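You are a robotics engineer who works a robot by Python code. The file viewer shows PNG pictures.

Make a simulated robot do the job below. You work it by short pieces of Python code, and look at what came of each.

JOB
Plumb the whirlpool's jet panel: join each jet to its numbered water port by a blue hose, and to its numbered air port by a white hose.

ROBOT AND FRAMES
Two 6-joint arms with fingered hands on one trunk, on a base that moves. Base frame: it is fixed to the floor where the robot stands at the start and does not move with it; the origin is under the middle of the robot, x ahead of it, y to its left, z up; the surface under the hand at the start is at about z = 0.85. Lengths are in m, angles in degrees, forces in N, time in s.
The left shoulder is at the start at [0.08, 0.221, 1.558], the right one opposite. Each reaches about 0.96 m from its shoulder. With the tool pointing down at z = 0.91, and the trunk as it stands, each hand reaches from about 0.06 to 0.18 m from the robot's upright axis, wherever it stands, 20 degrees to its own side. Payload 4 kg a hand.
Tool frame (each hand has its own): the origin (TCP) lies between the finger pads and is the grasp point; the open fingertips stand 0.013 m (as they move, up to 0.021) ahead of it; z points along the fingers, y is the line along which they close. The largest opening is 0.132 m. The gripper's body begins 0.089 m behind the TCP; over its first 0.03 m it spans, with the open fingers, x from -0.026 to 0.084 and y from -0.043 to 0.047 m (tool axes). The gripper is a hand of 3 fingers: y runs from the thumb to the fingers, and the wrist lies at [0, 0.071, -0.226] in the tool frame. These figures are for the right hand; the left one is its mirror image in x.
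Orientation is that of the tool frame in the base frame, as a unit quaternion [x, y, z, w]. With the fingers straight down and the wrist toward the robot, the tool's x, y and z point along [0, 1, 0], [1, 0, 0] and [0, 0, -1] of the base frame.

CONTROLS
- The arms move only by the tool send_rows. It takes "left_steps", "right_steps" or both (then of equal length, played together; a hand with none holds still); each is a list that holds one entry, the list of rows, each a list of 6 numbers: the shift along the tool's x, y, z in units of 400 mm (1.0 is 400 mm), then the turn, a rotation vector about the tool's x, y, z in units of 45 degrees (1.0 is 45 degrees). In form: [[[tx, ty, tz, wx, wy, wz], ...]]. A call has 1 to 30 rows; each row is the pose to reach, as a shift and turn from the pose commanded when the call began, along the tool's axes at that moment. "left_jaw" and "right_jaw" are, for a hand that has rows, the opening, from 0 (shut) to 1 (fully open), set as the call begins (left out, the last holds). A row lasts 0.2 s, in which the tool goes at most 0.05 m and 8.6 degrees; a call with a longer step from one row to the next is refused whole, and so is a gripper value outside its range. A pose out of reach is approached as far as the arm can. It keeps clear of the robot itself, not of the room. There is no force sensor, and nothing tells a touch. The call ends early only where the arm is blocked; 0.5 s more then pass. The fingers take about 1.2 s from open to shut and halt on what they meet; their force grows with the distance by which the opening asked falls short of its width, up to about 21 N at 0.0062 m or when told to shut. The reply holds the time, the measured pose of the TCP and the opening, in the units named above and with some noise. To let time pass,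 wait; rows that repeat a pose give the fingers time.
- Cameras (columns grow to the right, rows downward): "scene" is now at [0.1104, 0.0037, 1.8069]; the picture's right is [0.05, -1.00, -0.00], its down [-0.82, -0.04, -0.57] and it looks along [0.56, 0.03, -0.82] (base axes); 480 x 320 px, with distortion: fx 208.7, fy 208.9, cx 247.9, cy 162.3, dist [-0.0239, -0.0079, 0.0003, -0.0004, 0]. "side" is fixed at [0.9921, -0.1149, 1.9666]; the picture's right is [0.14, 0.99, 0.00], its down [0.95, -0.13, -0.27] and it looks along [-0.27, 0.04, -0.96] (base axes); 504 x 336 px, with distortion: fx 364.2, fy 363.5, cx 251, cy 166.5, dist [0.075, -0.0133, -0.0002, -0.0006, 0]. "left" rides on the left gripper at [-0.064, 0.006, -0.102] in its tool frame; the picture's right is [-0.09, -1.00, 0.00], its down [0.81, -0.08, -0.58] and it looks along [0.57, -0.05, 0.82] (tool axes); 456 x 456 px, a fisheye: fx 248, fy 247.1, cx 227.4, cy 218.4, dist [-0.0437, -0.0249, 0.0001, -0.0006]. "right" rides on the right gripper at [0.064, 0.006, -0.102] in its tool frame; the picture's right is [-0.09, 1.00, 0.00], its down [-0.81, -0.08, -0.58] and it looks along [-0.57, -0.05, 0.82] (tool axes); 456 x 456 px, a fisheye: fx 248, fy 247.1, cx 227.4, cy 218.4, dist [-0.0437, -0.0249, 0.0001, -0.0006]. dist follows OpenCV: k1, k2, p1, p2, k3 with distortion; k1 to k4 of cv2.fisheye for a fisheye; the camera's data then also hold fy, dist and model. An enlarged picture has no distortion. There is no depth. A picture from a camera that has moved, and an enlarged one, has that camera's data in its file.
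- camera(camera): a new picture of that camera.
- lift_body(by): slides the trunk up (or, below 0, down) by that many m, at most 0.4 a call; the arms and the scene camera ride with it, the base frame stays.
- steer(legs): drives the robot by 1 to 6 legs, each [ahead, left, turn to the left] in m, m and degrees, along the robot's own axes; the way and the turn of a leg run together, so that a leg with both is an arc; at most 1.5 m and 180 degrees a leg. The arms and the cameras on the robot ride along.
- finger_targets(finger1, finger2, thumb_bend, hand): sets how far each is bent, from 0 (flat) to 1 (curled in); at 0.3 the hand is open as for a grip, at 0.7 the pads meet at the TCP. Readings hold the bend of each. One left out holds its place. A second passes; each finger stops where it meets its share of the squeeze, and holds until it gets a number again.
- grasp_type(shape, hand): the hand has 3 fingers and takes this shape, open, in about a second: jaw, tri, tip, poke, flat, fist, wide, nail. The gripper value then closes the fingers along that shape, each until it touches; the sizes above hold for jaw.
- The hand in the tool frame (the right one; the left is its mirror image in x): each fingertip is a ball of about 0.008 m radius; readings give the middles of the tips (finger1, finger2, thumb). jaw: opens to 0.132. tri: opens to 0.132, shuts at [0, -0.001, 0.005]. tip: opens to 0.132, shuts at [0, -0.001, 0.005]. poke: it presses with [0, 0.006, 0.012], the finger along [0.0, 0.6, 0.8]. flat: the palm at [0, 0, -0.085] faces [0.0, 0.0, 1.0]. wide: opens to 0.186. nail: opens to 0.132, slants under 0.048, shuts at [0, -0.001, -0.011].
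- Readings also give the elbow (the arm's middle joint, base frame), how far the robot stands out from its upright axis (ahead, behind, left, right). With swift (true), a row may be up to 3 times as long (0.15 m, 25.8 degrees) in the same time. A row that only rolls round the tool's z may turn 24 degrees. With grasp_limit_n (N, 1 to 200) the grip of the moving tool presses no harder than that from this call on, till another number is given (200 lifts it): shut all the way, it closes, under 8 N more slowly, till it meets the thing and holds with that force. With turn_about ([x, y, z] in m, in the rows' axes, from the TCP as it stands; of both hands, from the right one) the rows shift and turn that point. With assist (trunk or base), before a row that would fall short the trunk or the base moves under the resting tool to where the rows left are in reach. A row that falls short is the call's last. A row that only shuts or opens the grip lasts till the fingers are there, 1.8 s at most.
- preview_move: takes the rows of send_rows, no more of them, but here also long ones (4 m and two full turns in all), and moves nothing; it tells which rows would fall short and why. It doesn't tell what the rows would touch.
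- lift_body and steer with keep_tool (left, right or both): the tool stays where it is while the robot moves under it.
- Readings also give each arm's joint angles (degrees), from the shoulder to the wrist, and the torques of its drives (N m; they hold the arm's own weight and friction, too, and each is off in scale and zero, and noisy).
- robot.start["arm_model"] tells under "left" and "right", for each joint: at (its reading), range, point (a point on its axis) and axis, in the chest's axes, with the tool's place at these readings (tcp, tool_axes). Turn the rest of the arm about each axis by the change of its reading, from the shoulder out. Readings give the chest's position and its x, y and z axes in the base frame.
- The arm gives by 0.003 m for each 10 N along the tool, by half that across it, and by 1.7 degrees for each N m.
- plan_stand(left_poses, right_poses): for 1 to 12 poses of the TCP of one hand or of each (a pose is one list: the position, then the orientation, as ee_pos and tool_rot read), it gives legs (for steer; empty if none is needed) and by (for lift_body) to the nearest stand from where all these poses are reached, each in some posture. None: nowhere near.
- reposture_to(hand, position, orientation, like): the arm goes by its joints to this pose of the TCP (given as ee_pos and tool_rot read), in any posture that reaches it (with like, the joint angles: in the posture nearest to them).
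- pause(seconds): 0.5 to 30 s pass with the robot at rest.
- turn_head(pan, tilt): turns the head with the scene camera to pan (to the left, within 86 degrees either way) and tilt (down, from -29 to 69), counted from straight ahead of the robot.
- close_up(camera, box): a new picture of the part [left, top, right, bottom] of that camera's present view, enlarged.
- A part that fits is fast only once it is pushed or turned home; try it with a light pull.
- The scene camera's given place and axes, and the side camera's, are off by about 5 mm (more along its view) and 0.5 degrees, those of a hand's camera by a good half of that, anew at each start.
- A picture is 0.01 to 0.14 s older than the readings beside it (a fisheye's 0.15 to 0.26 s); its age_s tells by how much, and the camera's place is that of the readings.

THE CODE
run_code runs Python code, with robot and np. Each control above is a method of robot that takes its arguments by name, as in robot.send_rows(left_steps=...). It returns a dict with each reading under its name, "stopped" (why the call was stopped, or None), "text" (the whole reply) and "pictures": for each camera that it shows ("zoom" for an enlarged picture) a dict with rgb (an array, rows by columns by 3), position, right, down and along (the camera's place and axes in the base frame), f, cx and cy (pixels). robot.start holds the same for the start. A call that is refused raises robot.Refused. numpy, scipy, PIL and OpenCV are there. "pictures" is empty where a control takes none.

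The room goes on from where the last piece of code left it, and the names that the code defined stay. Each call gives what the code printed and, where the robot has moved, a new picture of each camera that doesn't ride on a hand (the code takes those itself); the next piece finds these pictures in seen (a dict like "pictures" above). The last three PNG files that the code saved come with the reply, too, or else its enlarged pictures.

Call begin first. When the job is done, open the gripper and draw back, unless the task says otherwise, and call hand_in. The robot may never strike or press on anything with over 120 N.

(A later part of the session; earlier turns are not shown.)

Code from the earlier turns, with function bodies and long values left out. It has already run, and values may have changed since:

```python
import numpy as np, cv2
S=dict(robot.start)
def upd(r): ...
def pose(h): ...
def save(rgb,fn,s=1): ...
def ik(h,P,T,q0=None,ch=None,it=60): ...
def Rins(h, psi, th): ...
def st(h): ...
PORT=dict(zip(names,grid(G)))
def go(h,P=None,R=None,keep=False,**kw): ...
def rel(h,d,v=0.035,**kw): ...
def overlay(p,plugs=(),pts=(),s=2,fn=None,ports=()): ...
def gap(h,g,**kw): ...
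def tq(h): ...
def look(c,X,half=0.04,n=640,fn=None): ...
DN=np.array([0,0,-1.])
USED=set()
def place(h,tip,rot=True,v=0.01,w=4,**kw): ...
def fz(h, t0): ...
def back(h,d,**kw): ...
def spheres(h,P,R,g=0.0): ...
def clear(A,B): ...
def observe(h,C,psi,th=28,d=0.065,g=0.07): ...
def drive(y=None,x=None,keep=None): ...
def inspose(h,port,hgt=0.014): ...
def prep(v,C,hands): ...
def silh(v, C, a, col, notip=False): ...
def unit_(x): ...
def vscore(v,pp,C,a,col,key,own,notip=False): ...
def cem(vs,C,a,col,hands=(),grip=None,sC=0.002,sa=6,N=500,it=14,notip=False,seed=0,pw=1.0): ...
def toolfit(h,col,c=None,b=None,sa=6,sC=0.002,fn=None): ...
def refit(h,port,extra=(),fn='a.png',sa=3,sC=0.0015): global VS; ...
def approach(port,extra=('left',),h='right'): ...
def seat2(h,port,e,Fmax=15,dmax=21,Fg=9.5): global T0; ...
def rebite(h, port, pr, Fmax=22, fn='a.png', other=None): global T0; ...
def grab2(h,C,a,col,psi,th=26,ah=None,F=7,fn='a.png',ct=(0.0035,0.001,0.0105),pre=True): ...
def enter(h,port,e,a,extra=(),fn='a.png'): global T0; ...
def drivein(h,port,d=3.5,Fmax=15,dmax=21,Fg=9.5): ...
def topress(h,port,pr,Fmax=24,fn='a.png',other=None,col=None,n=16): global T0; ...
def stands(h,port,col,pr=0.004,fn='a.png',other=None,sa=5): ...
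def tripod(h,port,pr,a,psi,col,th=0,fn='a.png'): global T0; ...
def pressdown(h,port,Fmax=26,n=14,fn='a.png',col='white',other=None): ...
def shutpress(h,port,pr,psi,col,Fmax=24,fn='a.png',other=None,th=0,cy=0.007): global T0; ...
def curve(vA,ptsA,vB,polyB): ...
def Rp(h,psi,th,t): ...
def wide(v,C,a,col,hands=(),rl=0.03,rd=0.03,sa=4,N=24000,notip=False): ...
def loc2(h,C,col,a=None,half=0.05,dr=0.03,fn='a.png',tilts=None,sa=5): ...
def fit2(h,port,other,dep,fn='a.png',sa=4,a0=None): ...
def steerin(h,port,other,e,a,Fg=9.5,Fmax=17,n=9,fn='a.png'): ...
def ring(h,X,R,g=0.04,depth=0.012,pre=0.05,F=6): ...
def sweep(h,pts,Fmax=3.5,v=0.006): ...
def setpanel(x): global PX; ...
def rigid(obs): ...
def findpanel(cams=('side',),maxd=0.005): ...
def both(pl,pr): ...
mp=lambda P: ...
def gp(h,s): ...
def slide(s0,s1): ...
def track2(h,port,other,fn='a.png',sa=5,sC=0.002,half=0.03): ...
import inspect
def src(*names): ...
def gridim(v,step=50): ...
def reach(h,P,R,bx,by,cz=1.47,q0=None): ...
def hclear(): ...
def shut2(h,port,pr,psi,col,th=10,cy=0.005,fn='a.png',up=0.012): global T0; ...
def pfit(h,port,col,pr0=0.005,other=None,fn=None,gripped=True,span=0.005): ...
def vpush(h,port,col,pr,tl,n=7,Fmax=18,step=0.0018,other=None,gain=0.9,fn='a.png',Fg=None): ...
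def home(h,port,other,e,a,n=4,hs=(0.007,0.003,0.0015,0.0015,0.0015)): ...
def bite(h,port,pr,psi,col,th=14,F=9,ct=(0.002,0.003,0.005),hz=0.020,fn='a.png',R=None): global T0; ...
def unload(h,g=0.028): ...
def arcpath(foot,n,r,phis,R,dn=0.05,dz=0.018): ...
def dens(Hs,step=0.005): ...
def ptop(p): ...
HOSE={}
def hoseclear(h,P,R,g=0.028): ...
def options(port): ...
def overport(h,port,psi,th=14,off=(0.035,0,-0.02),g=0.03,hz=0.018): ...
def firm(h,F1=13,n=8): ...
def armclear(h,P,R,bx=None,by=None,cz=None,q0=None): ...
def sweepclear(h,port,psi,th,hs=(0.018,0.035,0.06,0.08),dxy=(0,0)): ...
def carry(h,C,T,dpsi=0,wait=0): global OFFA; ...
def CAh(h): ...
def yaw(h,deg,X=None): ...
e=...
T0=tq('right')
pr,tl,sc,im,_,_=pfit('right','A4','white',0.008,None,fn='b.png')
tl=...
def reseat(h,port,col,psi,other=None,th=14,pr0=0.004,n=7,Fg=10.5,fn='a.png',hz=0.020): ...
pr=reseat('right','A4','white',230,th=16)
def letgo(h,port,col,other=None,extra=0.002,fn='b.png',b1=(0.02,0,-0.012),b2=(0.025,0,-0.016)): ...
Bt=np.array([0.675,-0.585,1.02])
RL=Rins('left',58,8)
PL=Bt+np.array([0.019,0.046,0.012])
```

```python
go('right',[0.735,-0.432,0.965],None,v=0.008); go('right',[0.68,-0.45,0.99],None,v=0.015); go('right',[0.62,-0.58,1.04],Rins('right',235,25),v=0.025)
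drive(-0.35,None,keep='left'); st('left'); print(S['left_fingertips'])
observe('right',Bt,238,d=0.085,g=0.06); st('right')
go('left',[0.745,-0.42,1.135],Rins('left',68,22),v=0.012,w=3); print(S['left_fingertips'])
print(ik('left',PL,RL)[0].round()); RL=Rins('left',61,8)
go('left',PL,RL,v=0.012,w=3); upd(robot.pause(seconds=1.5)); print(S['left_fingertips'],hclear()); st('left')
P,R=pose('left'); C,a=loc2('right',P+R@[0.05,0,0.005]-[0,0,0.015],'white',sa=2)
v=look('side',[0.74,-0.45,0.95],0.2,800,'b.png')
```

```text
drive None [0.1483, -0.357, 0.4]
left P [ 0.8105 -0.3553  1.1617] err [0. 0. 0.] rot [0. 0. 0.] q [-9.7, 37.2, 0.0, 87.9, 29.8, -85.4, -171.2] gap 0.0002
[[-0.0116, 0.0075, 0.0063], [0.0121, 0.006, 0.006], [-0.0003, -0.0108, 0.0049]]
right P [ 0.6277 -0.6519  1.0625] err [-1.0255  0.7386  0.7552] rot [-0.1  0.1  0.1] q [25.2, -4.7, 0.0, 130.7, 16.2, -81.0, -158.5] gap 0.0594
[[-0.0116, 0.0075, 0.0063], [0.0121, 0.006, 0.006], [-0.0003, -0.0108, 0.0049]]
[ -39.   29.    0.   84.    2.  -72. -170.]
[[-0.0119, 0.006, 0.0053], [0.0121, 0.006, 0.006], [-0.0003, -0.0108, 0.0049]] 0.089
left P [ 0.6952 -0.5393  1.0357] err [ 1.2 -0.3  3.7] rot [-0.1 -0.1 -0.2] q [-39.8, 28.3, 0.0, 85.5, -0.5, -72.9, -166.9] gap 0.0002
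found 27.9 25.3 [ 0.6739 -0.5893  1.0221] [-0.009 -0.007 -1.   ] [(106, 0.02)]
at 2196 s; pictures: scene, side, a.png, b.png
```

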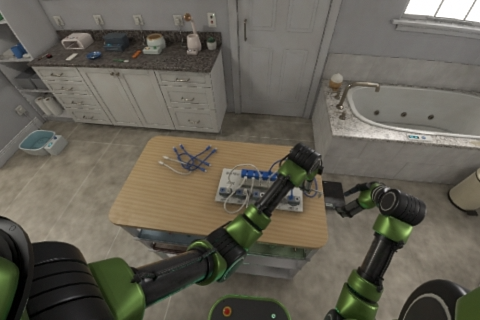

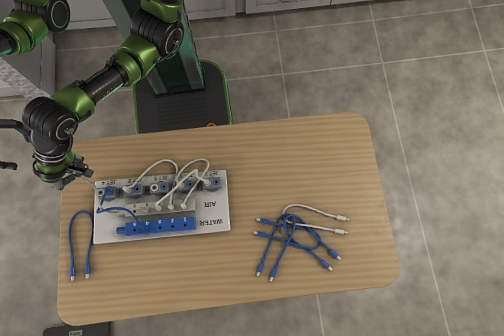

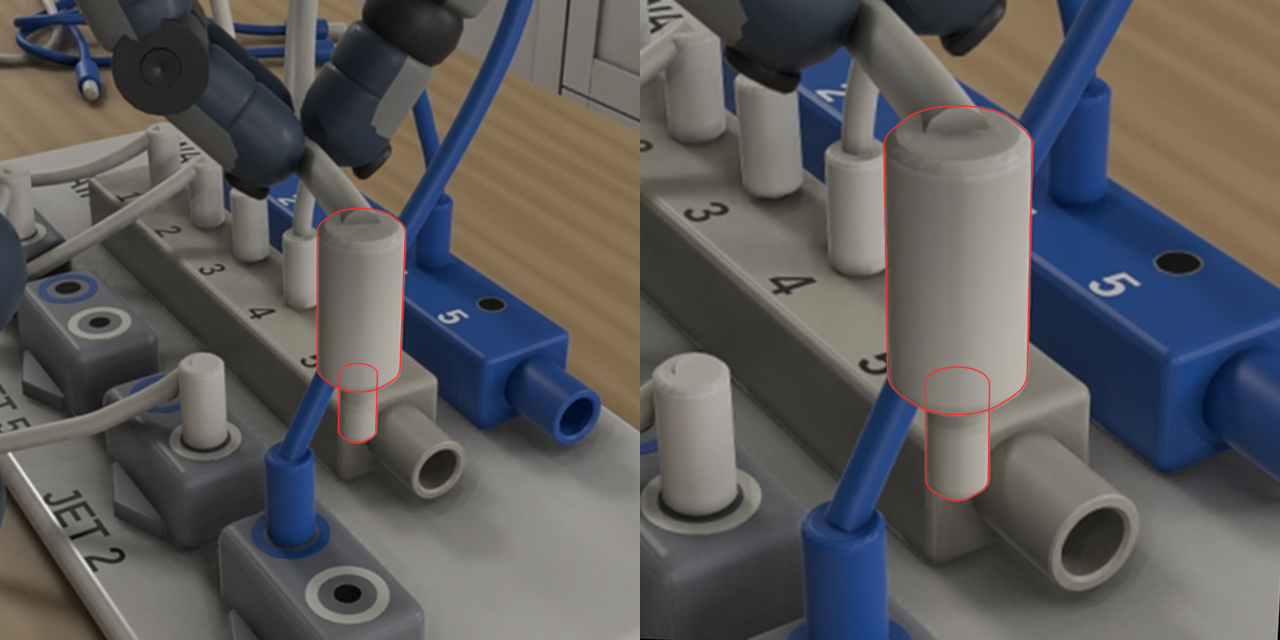

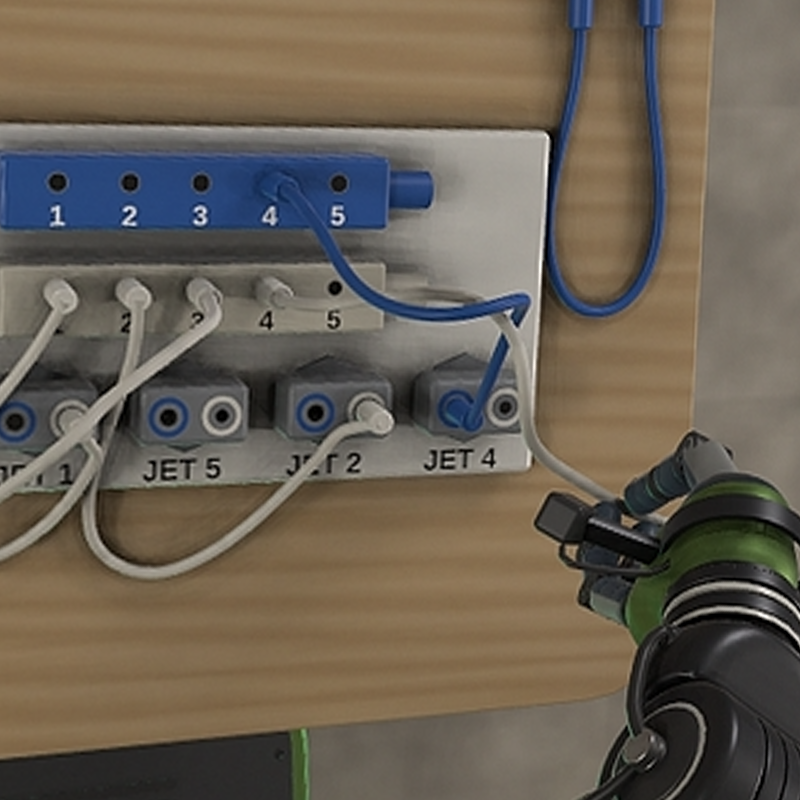

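```python
print(ik('right',C+[0,0,0.01],Rins('right',256,24))[0].round())
grab2('right',C,DN,'white',255,th=24,F=6.5,ct=(0.0035,0.001,0.0095)); print(S['left_fingertips'],hclear())
```

```text
[  14.    2.    0.  119.   18.  -79. -167.]
clear 0.02
found 24.7 26.8 [ 0.6746 -0.5906  1.0224] [ 0.001  0.009 -1.   ] [(102, 0.01)]
grip err [ 1.5  2.7 -1.8] [ 0.41 -0.    0.91] 26.4 [(94, 0.02)]
grip err [1.3 1.2 0.9] [ 0.4  -0.    0.91] 28.4 [(93, 0.01)]
grip err [-1.7 -1.5  1.5] [ 0.41 -0.    0.91] 31.2 [(95, 0.01)]
[[11.3, 2.9, 4.0], [-12.0, 11.8, 5.4], [0.2, -9.9, 2.5]]
  hold [-0.2  1.3 11.3] [ 0.23 -0.16  0.96] 0.8 [(13, 0.1)] [12.9 13.5 12.7]
[[-0.0119, 0.006, 0.0053], [0.0121, 0.006, 0.006], [-0.0003, -0.0108, 0.0049]] 0.0191
at 2205 s; pictures: scene, side, a.png
```

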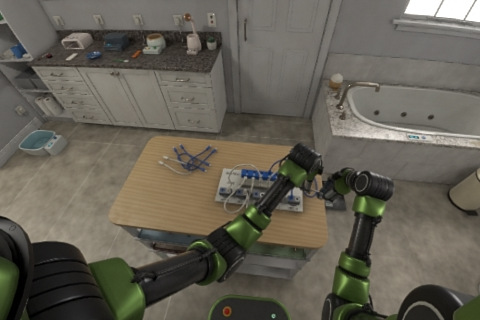

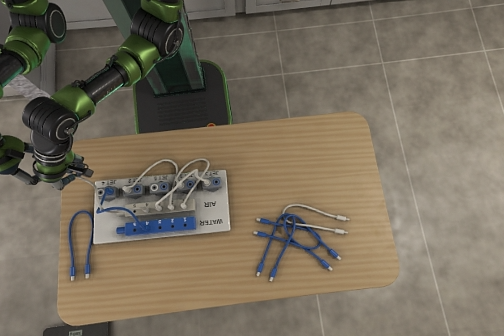

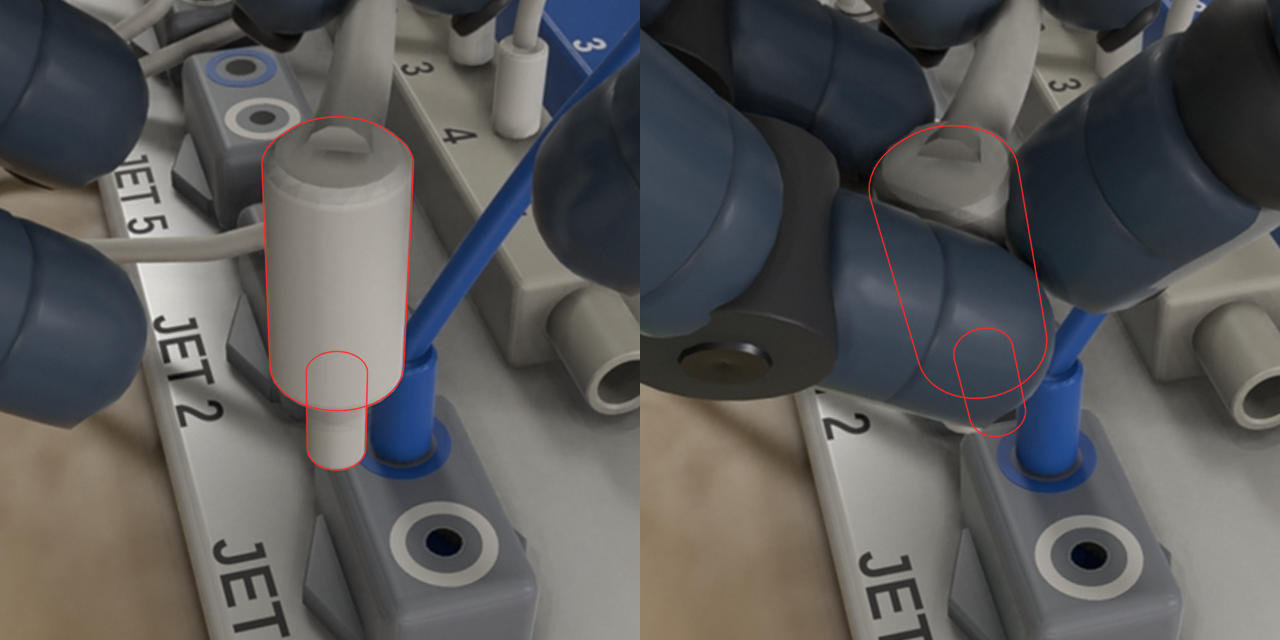

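```python
gap('right',0.034,grasp_limit_n=200); upd(robot.pause(seconds=1.2)); print((np.array(S['right_fingertips'])*1000).round(0).tolist())
C,a=loc2('right',C,'white',half=0.03,dr=0.01,fn=None,sa=2)
grab2('right',C,DN,'white',255,th=24,F=6.5,ct=(0.0048,0.001,0.0092),pre=False); print(S['left_fingertips'],hclear())
```

```text
[[12.0, 26.0, 6.0], [-12.0, 25.0, 5.0], [0.0, -26.0, 5.0]]
found 30.0 31.3 [ 0.6749 -0.5902  1.0226] [ 0.003  0.003 -1.   ] [(96, 0.01)]
clear 0.019
grip err [ 2.   2.9 -1. ] [ 0.4  -0.    0.92] 22.9 [(95, 0.01)]
grip err [-0.6 -0.2  1.2] [ 0.4  -0.    0.92] 30.6 [(92, 0.01)]
[[12.5, 8.9, 4.1], [-12.3, 6.2, 6.1], [-0.3, -12.9, 3.4]]
  hold [ 2.4  1.4 11.6] [0.32 0.04 0.95] 15.3 [(54, 0.02)] [14.2 13.2 14. ]
[[-0.0119, 0.006, 0.0053], [0.0121, 0.006, 0.006], [-0.0003, -0.0108, 0.0049]] 0.0165
at 2213 s; pictures: scene, side, a.png
```

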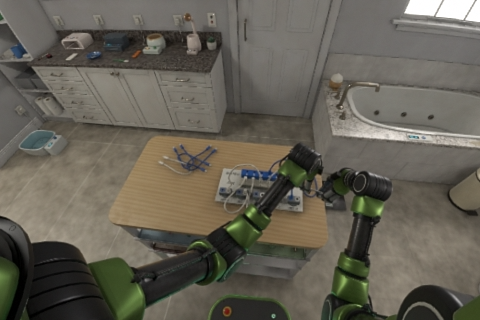

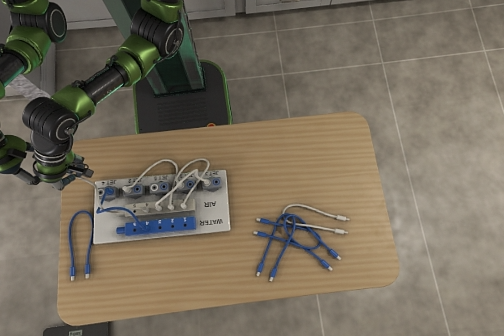

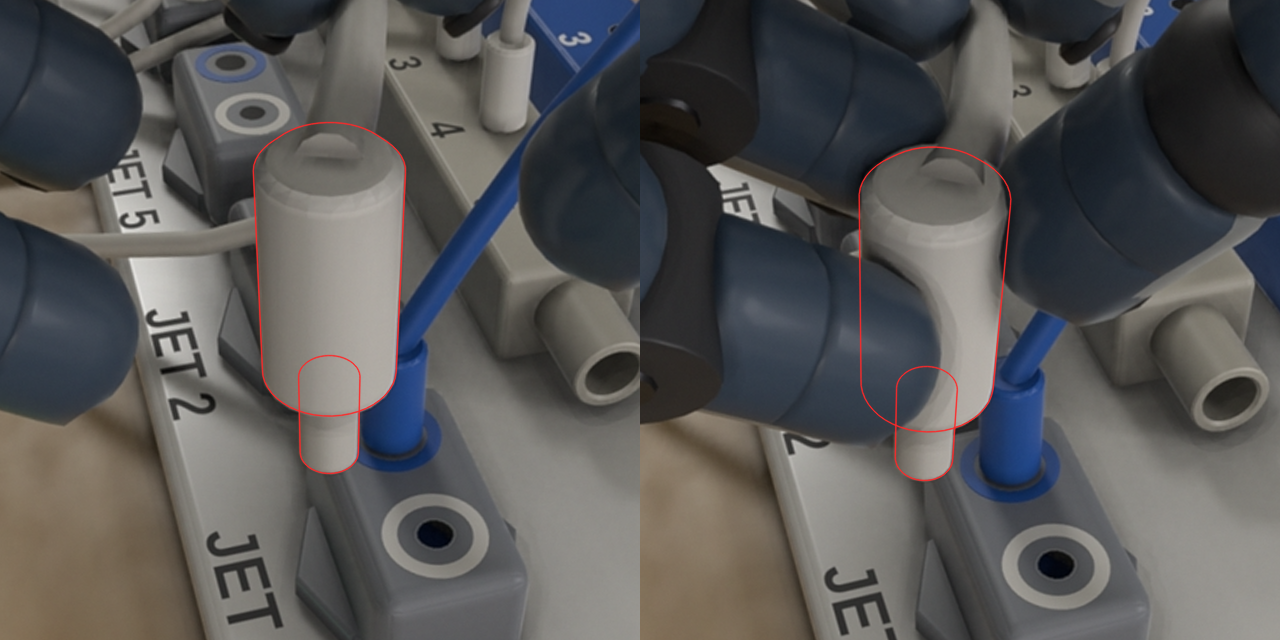

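```python
gap('left',0.055,grasp_limit_n=10); upd(robot.pause(seconds=0.8)); v0=look('left',pose('left')[0],0.08)
go('left',pose('left')[0]+[0.0,0.015,0.07],Rins('left',66,10),v=0.012); upd(robot.pause(seconds=0.7))
v,C,a=toolfit('right','white'); print((np.array(S['right_fingertips'])*1000).round(1).tolist())
save(np.hstack([v0['rgb'],look('right',pose('left')[0],0.13)['rgb'],overlay(v,[(C,a,'white')],s=1)]),'a.png')
```

```text
hold [ 2.2  1.6 12.2] [ 0.32 -0.01  0.95] 16.9 [(55, 0.02)] [14.3 12.6 14.7]
[[12.5, 8.9, 4.1], [-12.3, 6.2, 6.1], [-0.3, -12.9, 3.4]]
at 2217 s; pictures: scene, side, a.png
```

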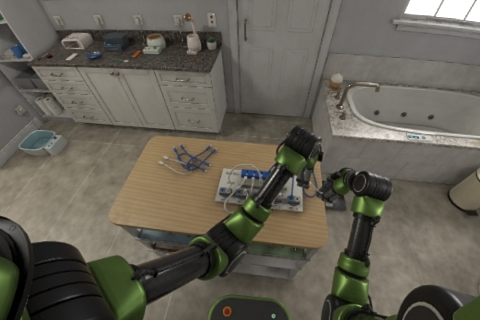

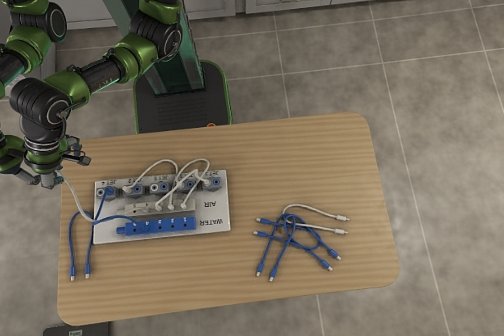

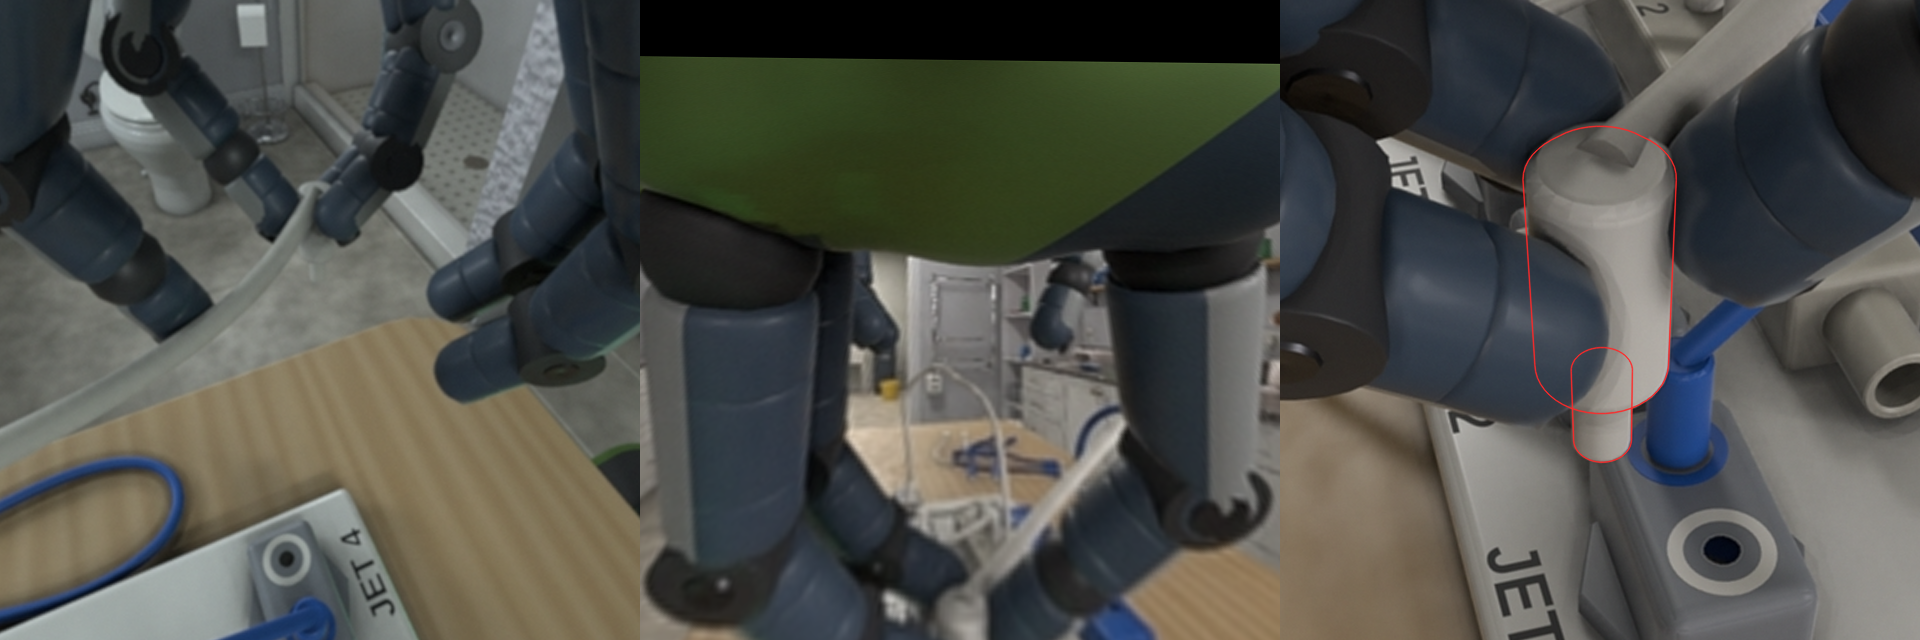

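```python
go('left',[0.62,-0.48,1.12],Rins('left',110,20),v=0.025); observe('left',PORT['J4a']+[0,0,0.02],165,th=32,d=0.155,g=0.09); st('left')
P2,R2=inspose('right','J4a',0.0); print(ik('right',P2,R2)[0].round(),clear(spheres('right',P2,R2,0.005),spheres('left',*pose('left'),0.09)),hoseclear('right',P2,R2,0.005))
place('right',PORT['J4a']+[-0.005,-0.025,0.055],v=0.01,w=3); place('right',PORT['J4a']+[0,-0.003,0.016],v=0.008); upd(robot.pause(seconds=0.7))
e,a=track2('right','J4a','left')
v=look('side',[0.78,-0.45,0.93],0.2,800,'b.png')
```

```text
left P [ 0.5708 -0.4967  0.9757] err [-0.2552 -2.3249  1.5766] rot [0.  0.1 0. ] q [-63.1, 11.2, 0.0, 95.1, -52.1, -112.0, -48.5] gap 0.0902
[   1.    4.    0.  100.    5.  -62. -160.] 0.08102539532653952 {'B4': 9, 'W3': 163, 'plug': 8}
!! short right 0.0355 2.6 ['time: 2223.6', 'right hand out of reach, approached as far as the arm can: row 5 (row 5: the arm would meet the other arm; short by 0.011 m and 1.0 degrees)', "right joints allow a turn about the tool's z of: [0.0, 0.0]"]
Traceback (most recent call last):
  File "code309", line 3, in <module>
    place('right',PORT['J4a']+[-0.005,-0.025,0.055],v=0.01,w=3); place('right',PORT['J4a']+[0,-0.003,0.016],v=0.008); upd(robot.pause(seconds=0.7))
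    ~~~~~^^^^^^^^^^^^^^^^^^^^^^^^^^^^^^^^^^^^^^^^^^^^^^^^^^^^^^
  File "code35", line 16, in place
    return _go(h,np.array(tip)-R2@(c+b*TIP),R2,v=v,w=w,about=c+b*TIP,**kw)
  File "code10", line 8, in go
    if not play(h,ps,jaw,**kw): raise Short('short')
                                ^^^^^^^^^^^^^^^^^^^^
Short: short
at 2224 s; pictures: scene, side
```

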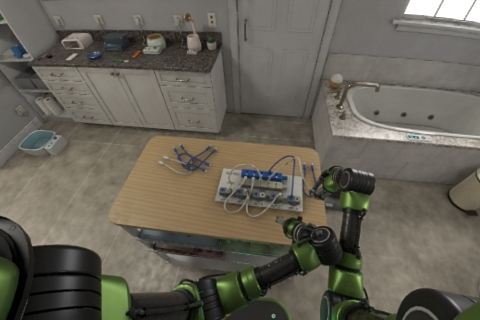

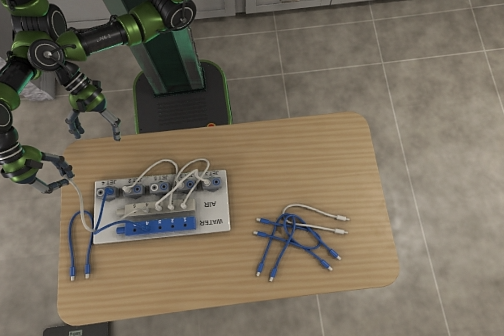

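```python
observe('left',PORT['J4a']+[-0.005,0,0.02],146,th=32,d=0.16,g=0.09); st('left')
place('right',PORT['J4a']+[-0.005,-0.025,0.055],v=0.01,w=3); place('right',PORT['J4a']+[0,-0.003,0.016],v=0.008); upd(robot.pause(seconds=0.7))
e,a=track2('right','J4a','left')
v=look('side',[0.78,-0.45,0.93],0.2,800,'b.png')
```

```text
left P [ 0.5796 -0.4456  0.9753] err [-1.1671  0.3101 -0.488 ] rot [-0.1 -0.1 -0.3] q [-55.3, -1.0, 0.0, 109.7, -48.2, -93.5, -67.2] gap 0.0902
tip-port [ 3.2 -6.8 17.4] a [ 0.079  0.016 -0.997] 11.4 [(48, 0.01), (31, 0.17)] hold [ 5.3 -0.6  9.7] [ 0.28 -0.09  0.96] [None, None]
at 2229 s; pictures: scene, side, a.png, b.png
```

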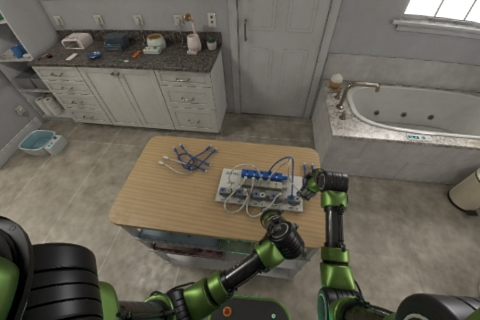

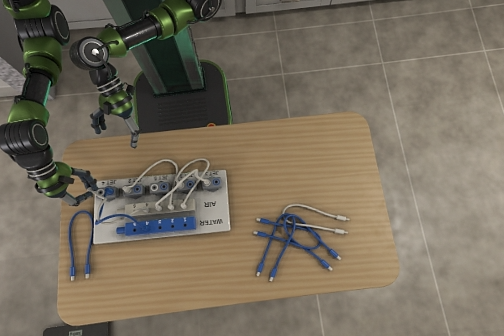

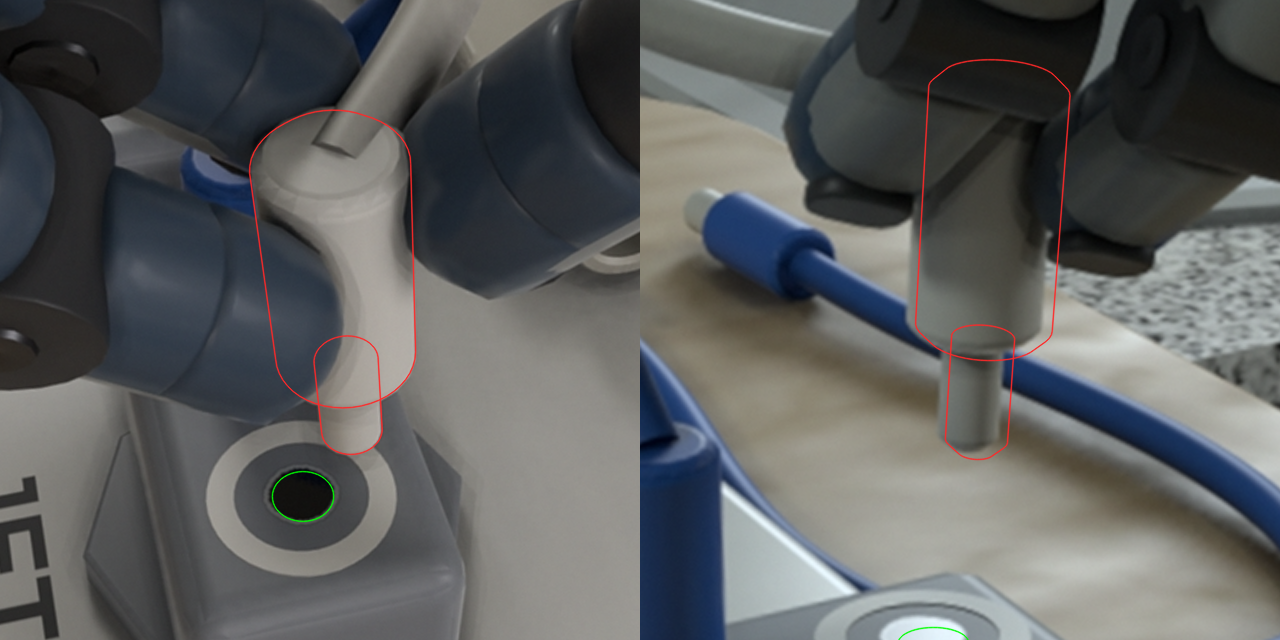

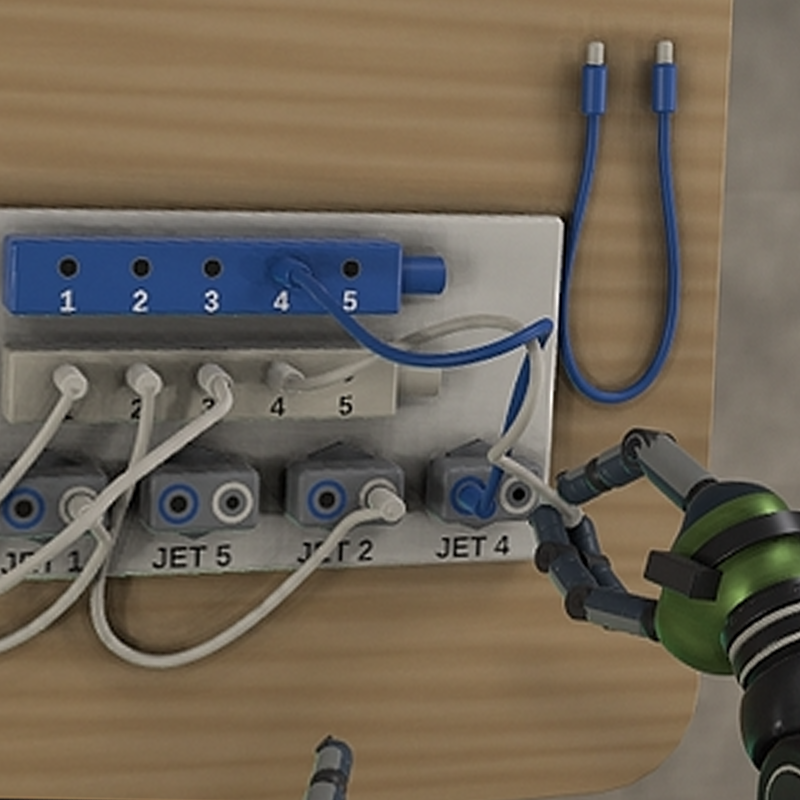

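```python
e,a=home('right','J4a','left',e,a,n=4,hs=(0.008,0.004,0.002,0.002))
```

```text
tip-port [ 0.5 -0.   9.3] a [ 0.02   0.049 -0.999] 24.9 [(54, 0.1), (69, 0.08)] hold [ 5.6 -0.3  8.4] [ 0.23 -0.09  0.97] [([-0.6, 0.0], 0.41), ([-1.5, -0.6], 0.36)]
tip-port [-0.5  1.6  3.8] a [ 0.021  0.059 -0.998] 28.8 [(50, 0.07), (73, 0.08)] hold [5.8 0.9 8.7] [ 0.17 -0.1   0.98] [([-0.4, -0.6], 0.4), ([-1.5, -0.6], 0.32)]
tip-port [0.1 0.6 1.2] a [ 0.007  0.002 -1.   ] 29.7 [(45, 0.08), (75, 0.09)] hold [5.9 0.6 9.4] [ 0.16 -0.1   0.98] [([-0.2, -0.4], 0.36), ([-1.4, -0.6], 0.36)]
at 2234 s; pictures: scene, side, a.png
```

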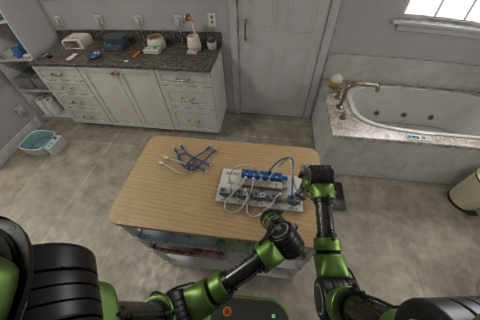

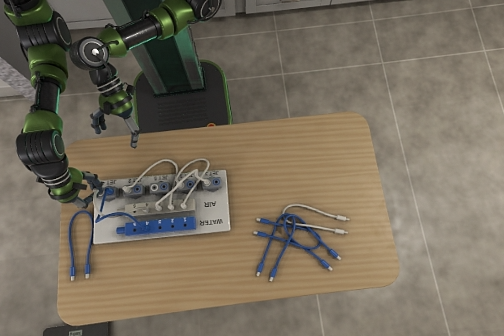

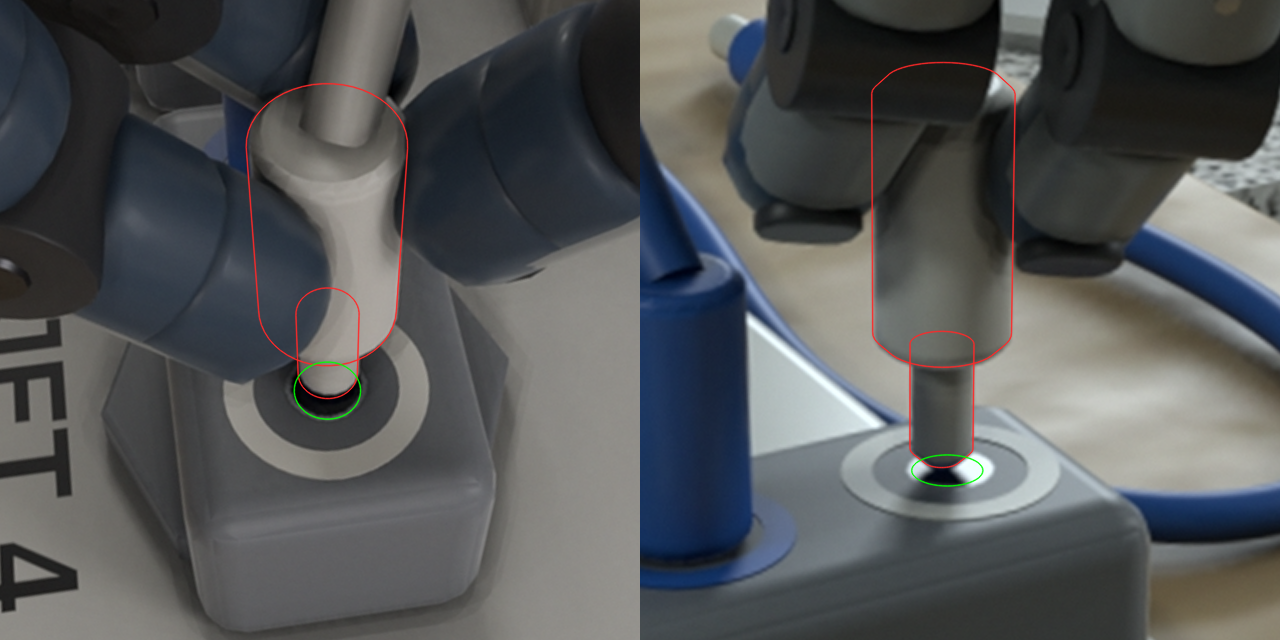

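```python
exec(inspect.getsource(pfit).replace("snap(v,port,1.2)","snap(v,port,1.9)"))
def goin(h,port,col,e,other=None,n=7,Fg=10):
    global T0
    T0=tq(h); rel(h,[-e[0]*0.0006,-e[1]*0.0006,-(e[2]+5.5)/1000],v=0.0015); print('F',fz(h,T0))
    pr,tl,sc,im,_,_=pfit(h,port,col,0.008,other,fn='b.png'); print('entered %.1f'%(pr*1000),tl.round(1),round(sc))
    if pr<0.0105: pr,tl=vpush(h,port,col,pr,tl,n=n,Fmax=17,step=0.0028,gain=0.8,Fg=Fg,other=other)
    return pr,tl
pr,tl=goin('right','J4a','white',e,'left')
```

```text
F [-0.5 -0.5  4.1]
entered 8.9 [-0.2  1.5] 15
pr 7.5 lean [-2.4  1.3] sc 15 F [-0.7 -1.6  4.6] err [-0.  -1.   2.5] [[12.0, 9.0, 5.0], [-11.0, 2.0, 5.0], [0.0, -9.0, 3.0]]
pr 5.7 lean [-0.4  0.4] sc 15 F [-1.6 -1.6  6.9] err [ 1.  -2.5  4.6] [[12.0, 9.0, 5.0], [-12.0, 1.0, 5.0], [0.0, -9.0, 3.0]]
pr 5.3 lean [1.1 0.2] sc 15 F [-2.  -1.8  9.5] err [ 0.7 -3.9  6.8] [[12.0, 9.0, 5.0], [-12.0, 0.0, 4.0], [0.0, -9.0, 3.0]]
pr 4.3 lean [1.5 0.5] sc 15 F [-2.7 -2.2 11.3] err [ 1.8 -2.3  8.3] [[12.0, 11.0, 5.0], [-12.0, 0.0, 4.0], [0.0, -10.0, 3.0]]
pr 2.0 lean [-0.2 -2.4] sc 11 F [-0.8 -1.8  8.5] err [ 1.7 -4.1  7.4] [[12.0, 11.0, 5.0], [-12.0, 0.0, 4.0], [0.0, -10.0, 3.0]]
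pr 0.5 lean [-1.1 -3.7] sc 10 F [-2.1 -2.  12.3] err [ 1.6 -3.7  8.4] [[12.0, 11.0, 5.0], [-12.0, 0.0, 4.0], [0.0, -10.0, 3.0]]
at 2240 s; pictures: scene, side, b.png, a.png
```

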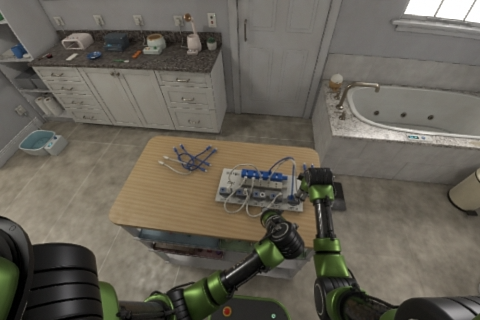

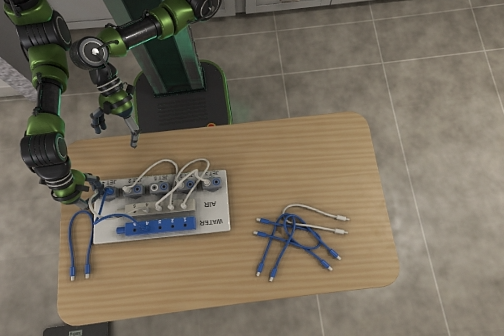

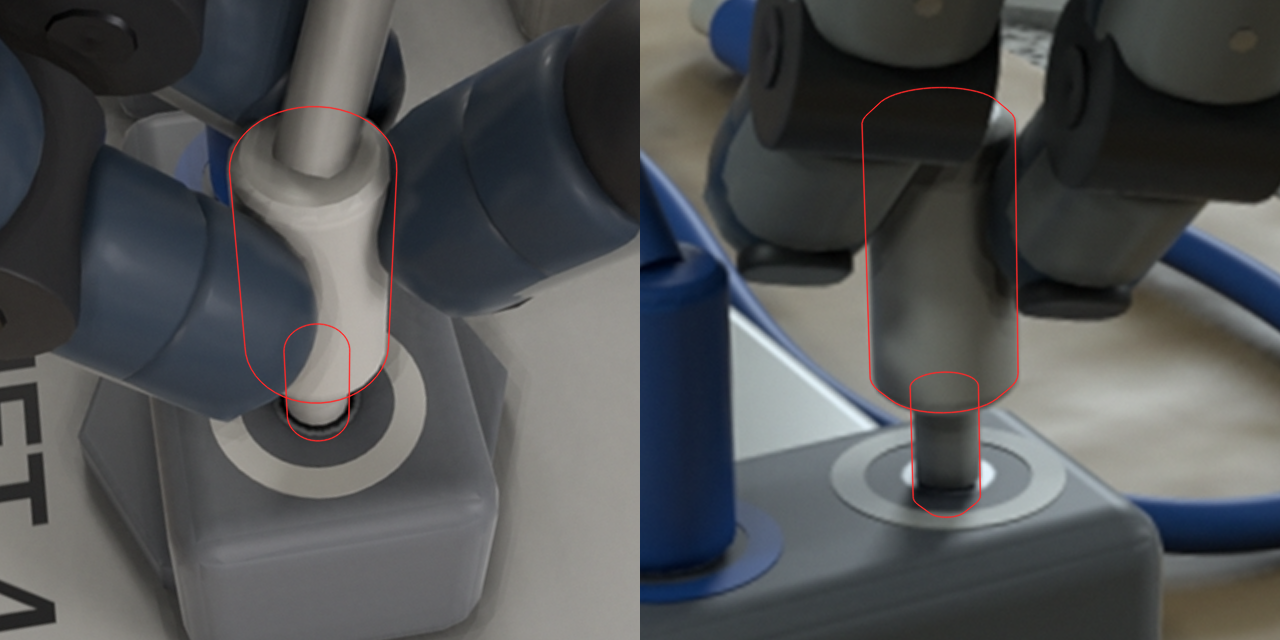

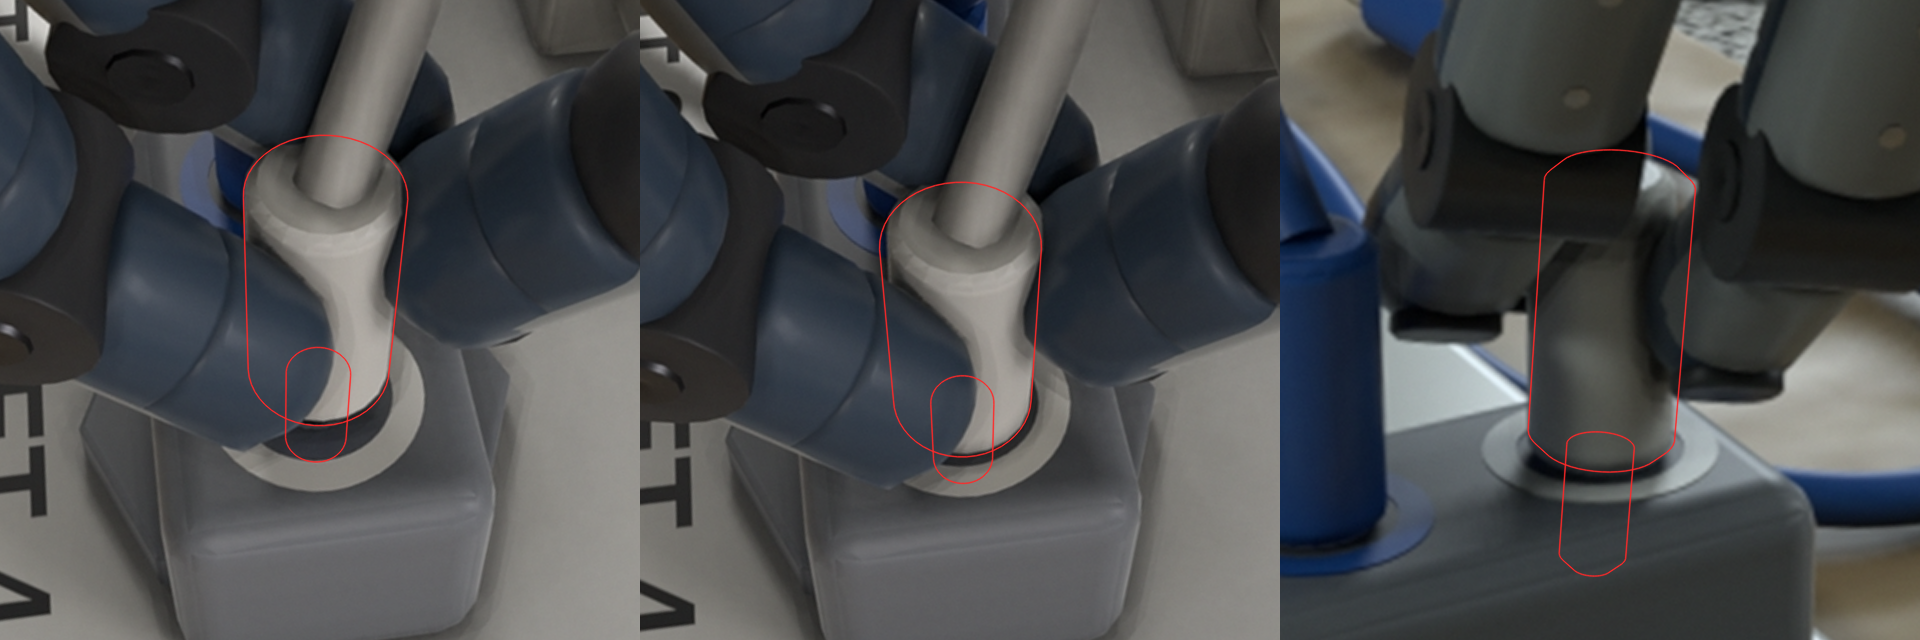

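```python
rel('right',[0.0003,0.0012,0],v=0.002)
letgo('right','J4a','white','left')
go('right',[0.70,-0.64,1.0],Rins('right',245,30),v=0.02); upd(robot.pause(seconds=0.7))
Xa=[0.78,-0.45,0.99]; vA=look('left',Xa,0.12,640); vB=look('side',Xa,0.12,640); vC=look('right',Xa,0.12,640); save(np.hstack([gridim(vA),gridim(vB),gridim(vC)]),'a.png')
```

```text
F [-3.3 -3.6 14.9]
unloaded 1.3 [[12.0, 21.0, 5.0], [-12.0, 22.0, 5.0], [-0.0, -22.0, 4.0]]
J4a proud 0.5 [-0.5  0.1] 30
at 2250 s; pictures: scene, side, b.png, a.png
```

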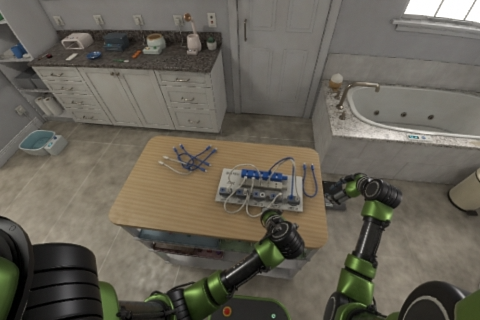

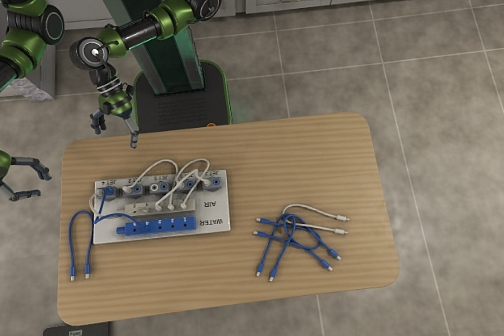

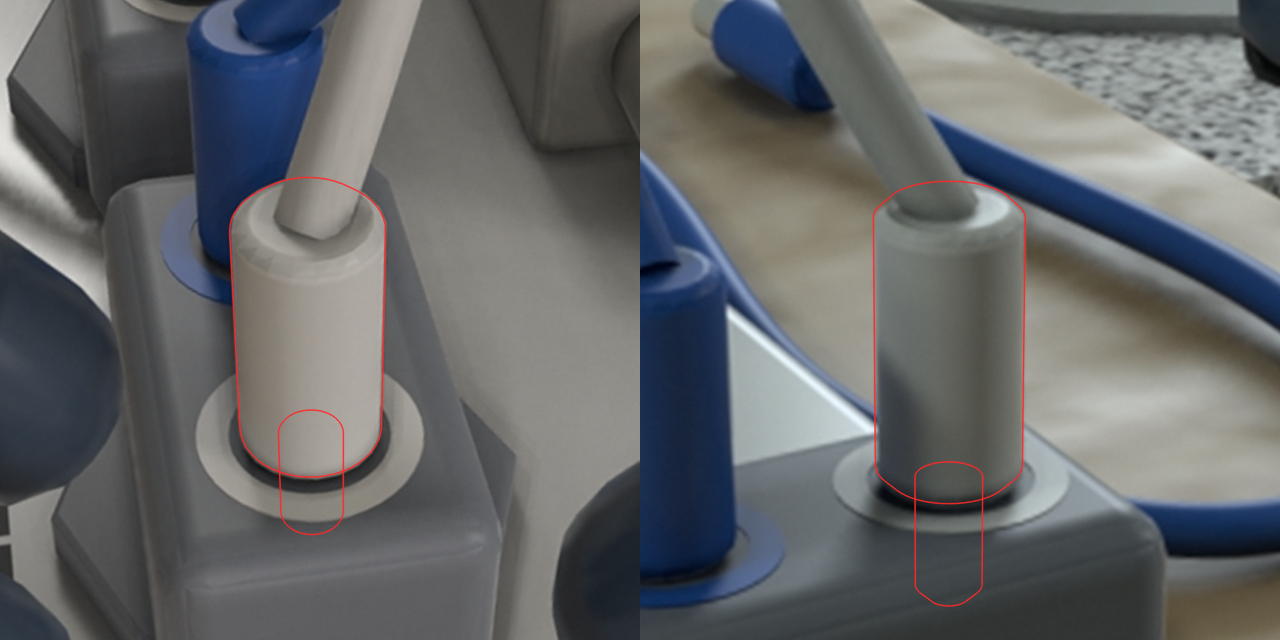

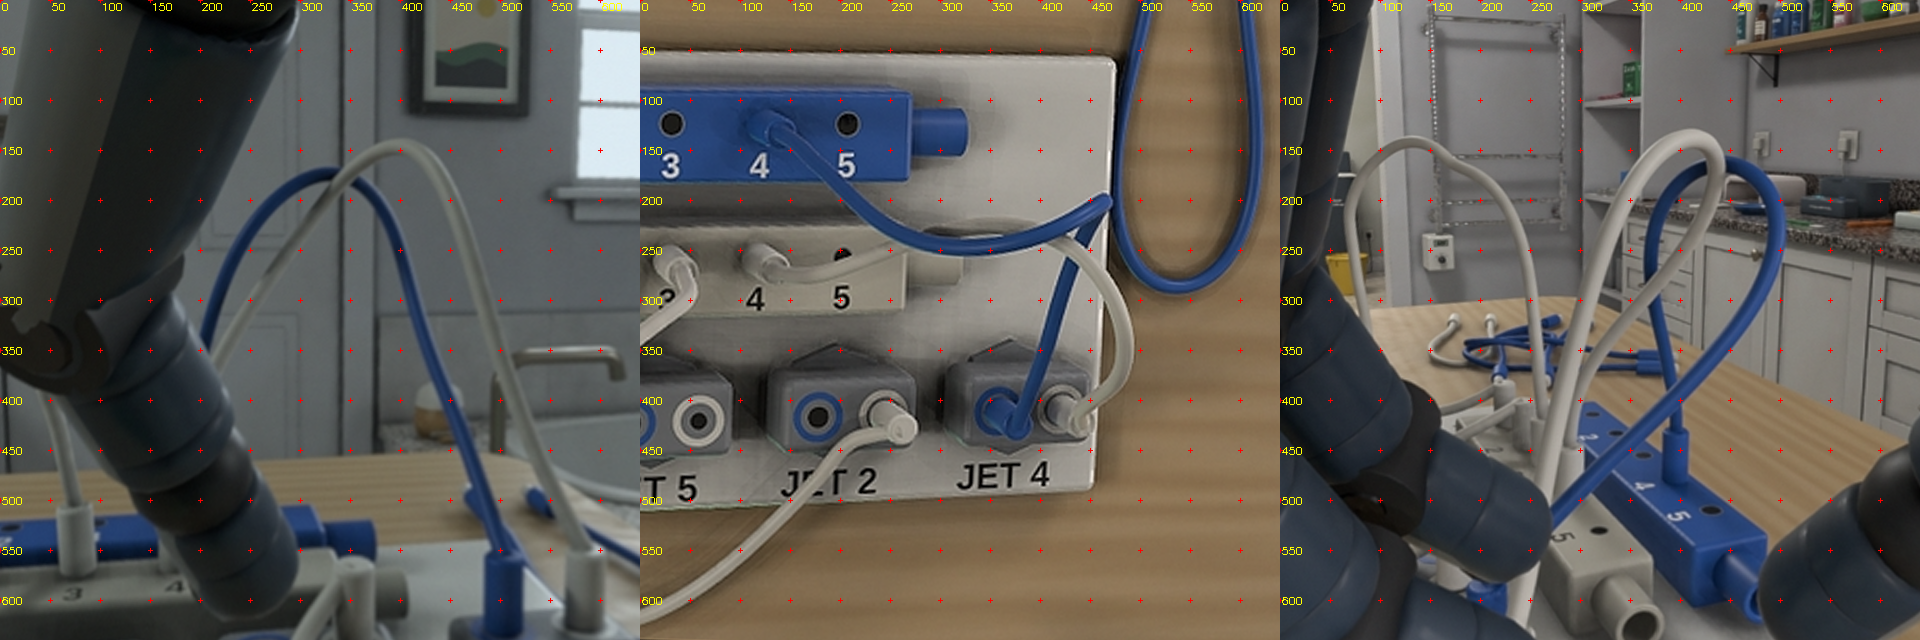

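```python
H1=curve(vA,[(225,345),(260,285),(300,225),(345,172)],vC,[(290,440),(305,370),(345,315),(400,260),(430,205),(437,160),(420,137)])
H2=curve(vA,[(395,146),(435,175),(465,250),(490,340),(525,440),(570,535)],vC,[(430,148),(415,135),(380,150),(345,200),(318,280),(290,380),(262,500),(240,620)])
HOSE['W4']=dens([ptop('A4')]+list(H1)+list(H2)+[ptop('J4a')])
H1=curve(vA,[(207,335),(225,275),(255,220),(290,188)],vC,[(395,430),(385,350),(373,270),(378,205),(405,172),(435,162)])
H2=curve(vA,[(330,175),(375,205),(403,270),(430,365),(465,460),(495,535)],vC,[(425,163),(445,162),(480,185),(497,235),(475,300),(410,375),(340,450),(275,520)])
HOSE['B4']=dens([ptop('W4')]+list(H1)+list(H2)+[ptop('J4w')])
for p in ('A5','W5','J2w','J5a','J5w'): options(p)
```

```text
(225, 345) [ 0.8032 -0.4166  0.978 ] 0.0
(260, 285) [ 0.8162 -0.4325  1.0007] 0.0
(300, 225) [ 0.8231 -0.4507  1.0254] 0.1
(345, 172) [ 0.8175 -0.4688  1.0473] 0.1
cum [0.    0.031 0.062 0.091]
(395, 146) [ 0.7958 -0.4837  1.0562] 0.0
(435, 175) [ 0.774  -0.4925  1.0436] 0.0
(465, 250) [ 0.758  -0.4984  1.0163] 0.1
(490, 340) [ 0.7458 -0.5033  0.9855] 0.2
(525, 440) [ 0.7332 -0.5113  0.9527] 0.1
(570, 535) [ 0.7216 -0.5227  0.9228] 0.0
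cum [0.    0.027 0.059 0.092 0.128 0.162]
(207, 335) [ 0.8274 -0.4112  0.9791] 0.3
(225, 275) [ 0.8197 -0.4185  1.0047] 0.3
(255, 220) [ 0.8147 -0.4305  1.0272] 0.2
(290, 188) [ 0.8154 -0.4451  1.0404] 0.1
cum [0.    0.028 0.054 0.073]
(330, 175) [ 0.8266 -0.4644  1.0466] 0.1
(375, 205) [ 0.8282 -0.4849  1.0342] 0.1
(403, 270) [ 0.8193 -0.4952  1.0061] 0.1
(430, 365) [ 0.7832 -0.4951  0.9705] 0.2
(465, 460) [ 0.7491 -0.4964  0.942 ] 0.0
(495, 535) [ 0.7382 -0.499   0.9283] 19.9
cum [0.    0.024 0.055 0.106 0.15  0.168]
A5 right [(215, {'B4': 1, 'W4': -8, 'plug': -4}), (235, {'B4': 1, 'W4': -15, 'plug': 2}), (252, {'B4': -9, 'W4': -20, 'plug': 8}), (268, {'B4': -18, 'W4': -23})]
A5 left [(80, {'B4': -13, 'W3': -4, 'W4': 1}), (100, {'B4': -12, 'W3': 2, 'W4': 6}), (120, {'B4': -9, 'W4': 9, 'plug': 10}), (140, {'B4': 8, 'W4': 3, 'plug': 7})]
W5 right [(215, {'B4': -28, 'W4': -30, 'plug': -4}), (235, {'B4': -29, 'W4': -28, 'plug': 2}), (252, {'B4': -29, 'W4': -27, 'plug': 8}), (268, {'B4': -29, 'W4': -23})]
W5 left [(80, {'B4': -12, 'W4': -13, 'plug': 10}), (100, {'B4': -13, 'W4': -12}), (120, {'B4': -21, 'W3': 2, 'W4': -10}), (140, {'B4': -29, 'W4': -11, 'plug': 7})]
J2w right [(215, {'B4': 9, 'plug': 4}), (235, {}), (252, {}), (268, {'plug': 11})]
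J2w left [(80, {'W4': 7}), (100, {'W4': 4, 'plug': 4}), (120, {'plug': -4}), (140, {'plug': -10})]
J5a right [(215, {}), (235, {}), (252, {'W4': 6}), (268, {'W3': 11})]
J5a left [(80, {'W3': 3}), (100, {'W3': -4}), (120, {'W3': 9}), (140, {})]
J5w right [(215, {'plug': 7}), (235, {}), (252, {'W3': 3}), (268, {'W3': -7})]
J5w left [(80, {'W3': -7}), (100, {'W3': 3}), (120, {}), (140, {})]
at 2250 s; pictures: none, as the robot has not moved
```

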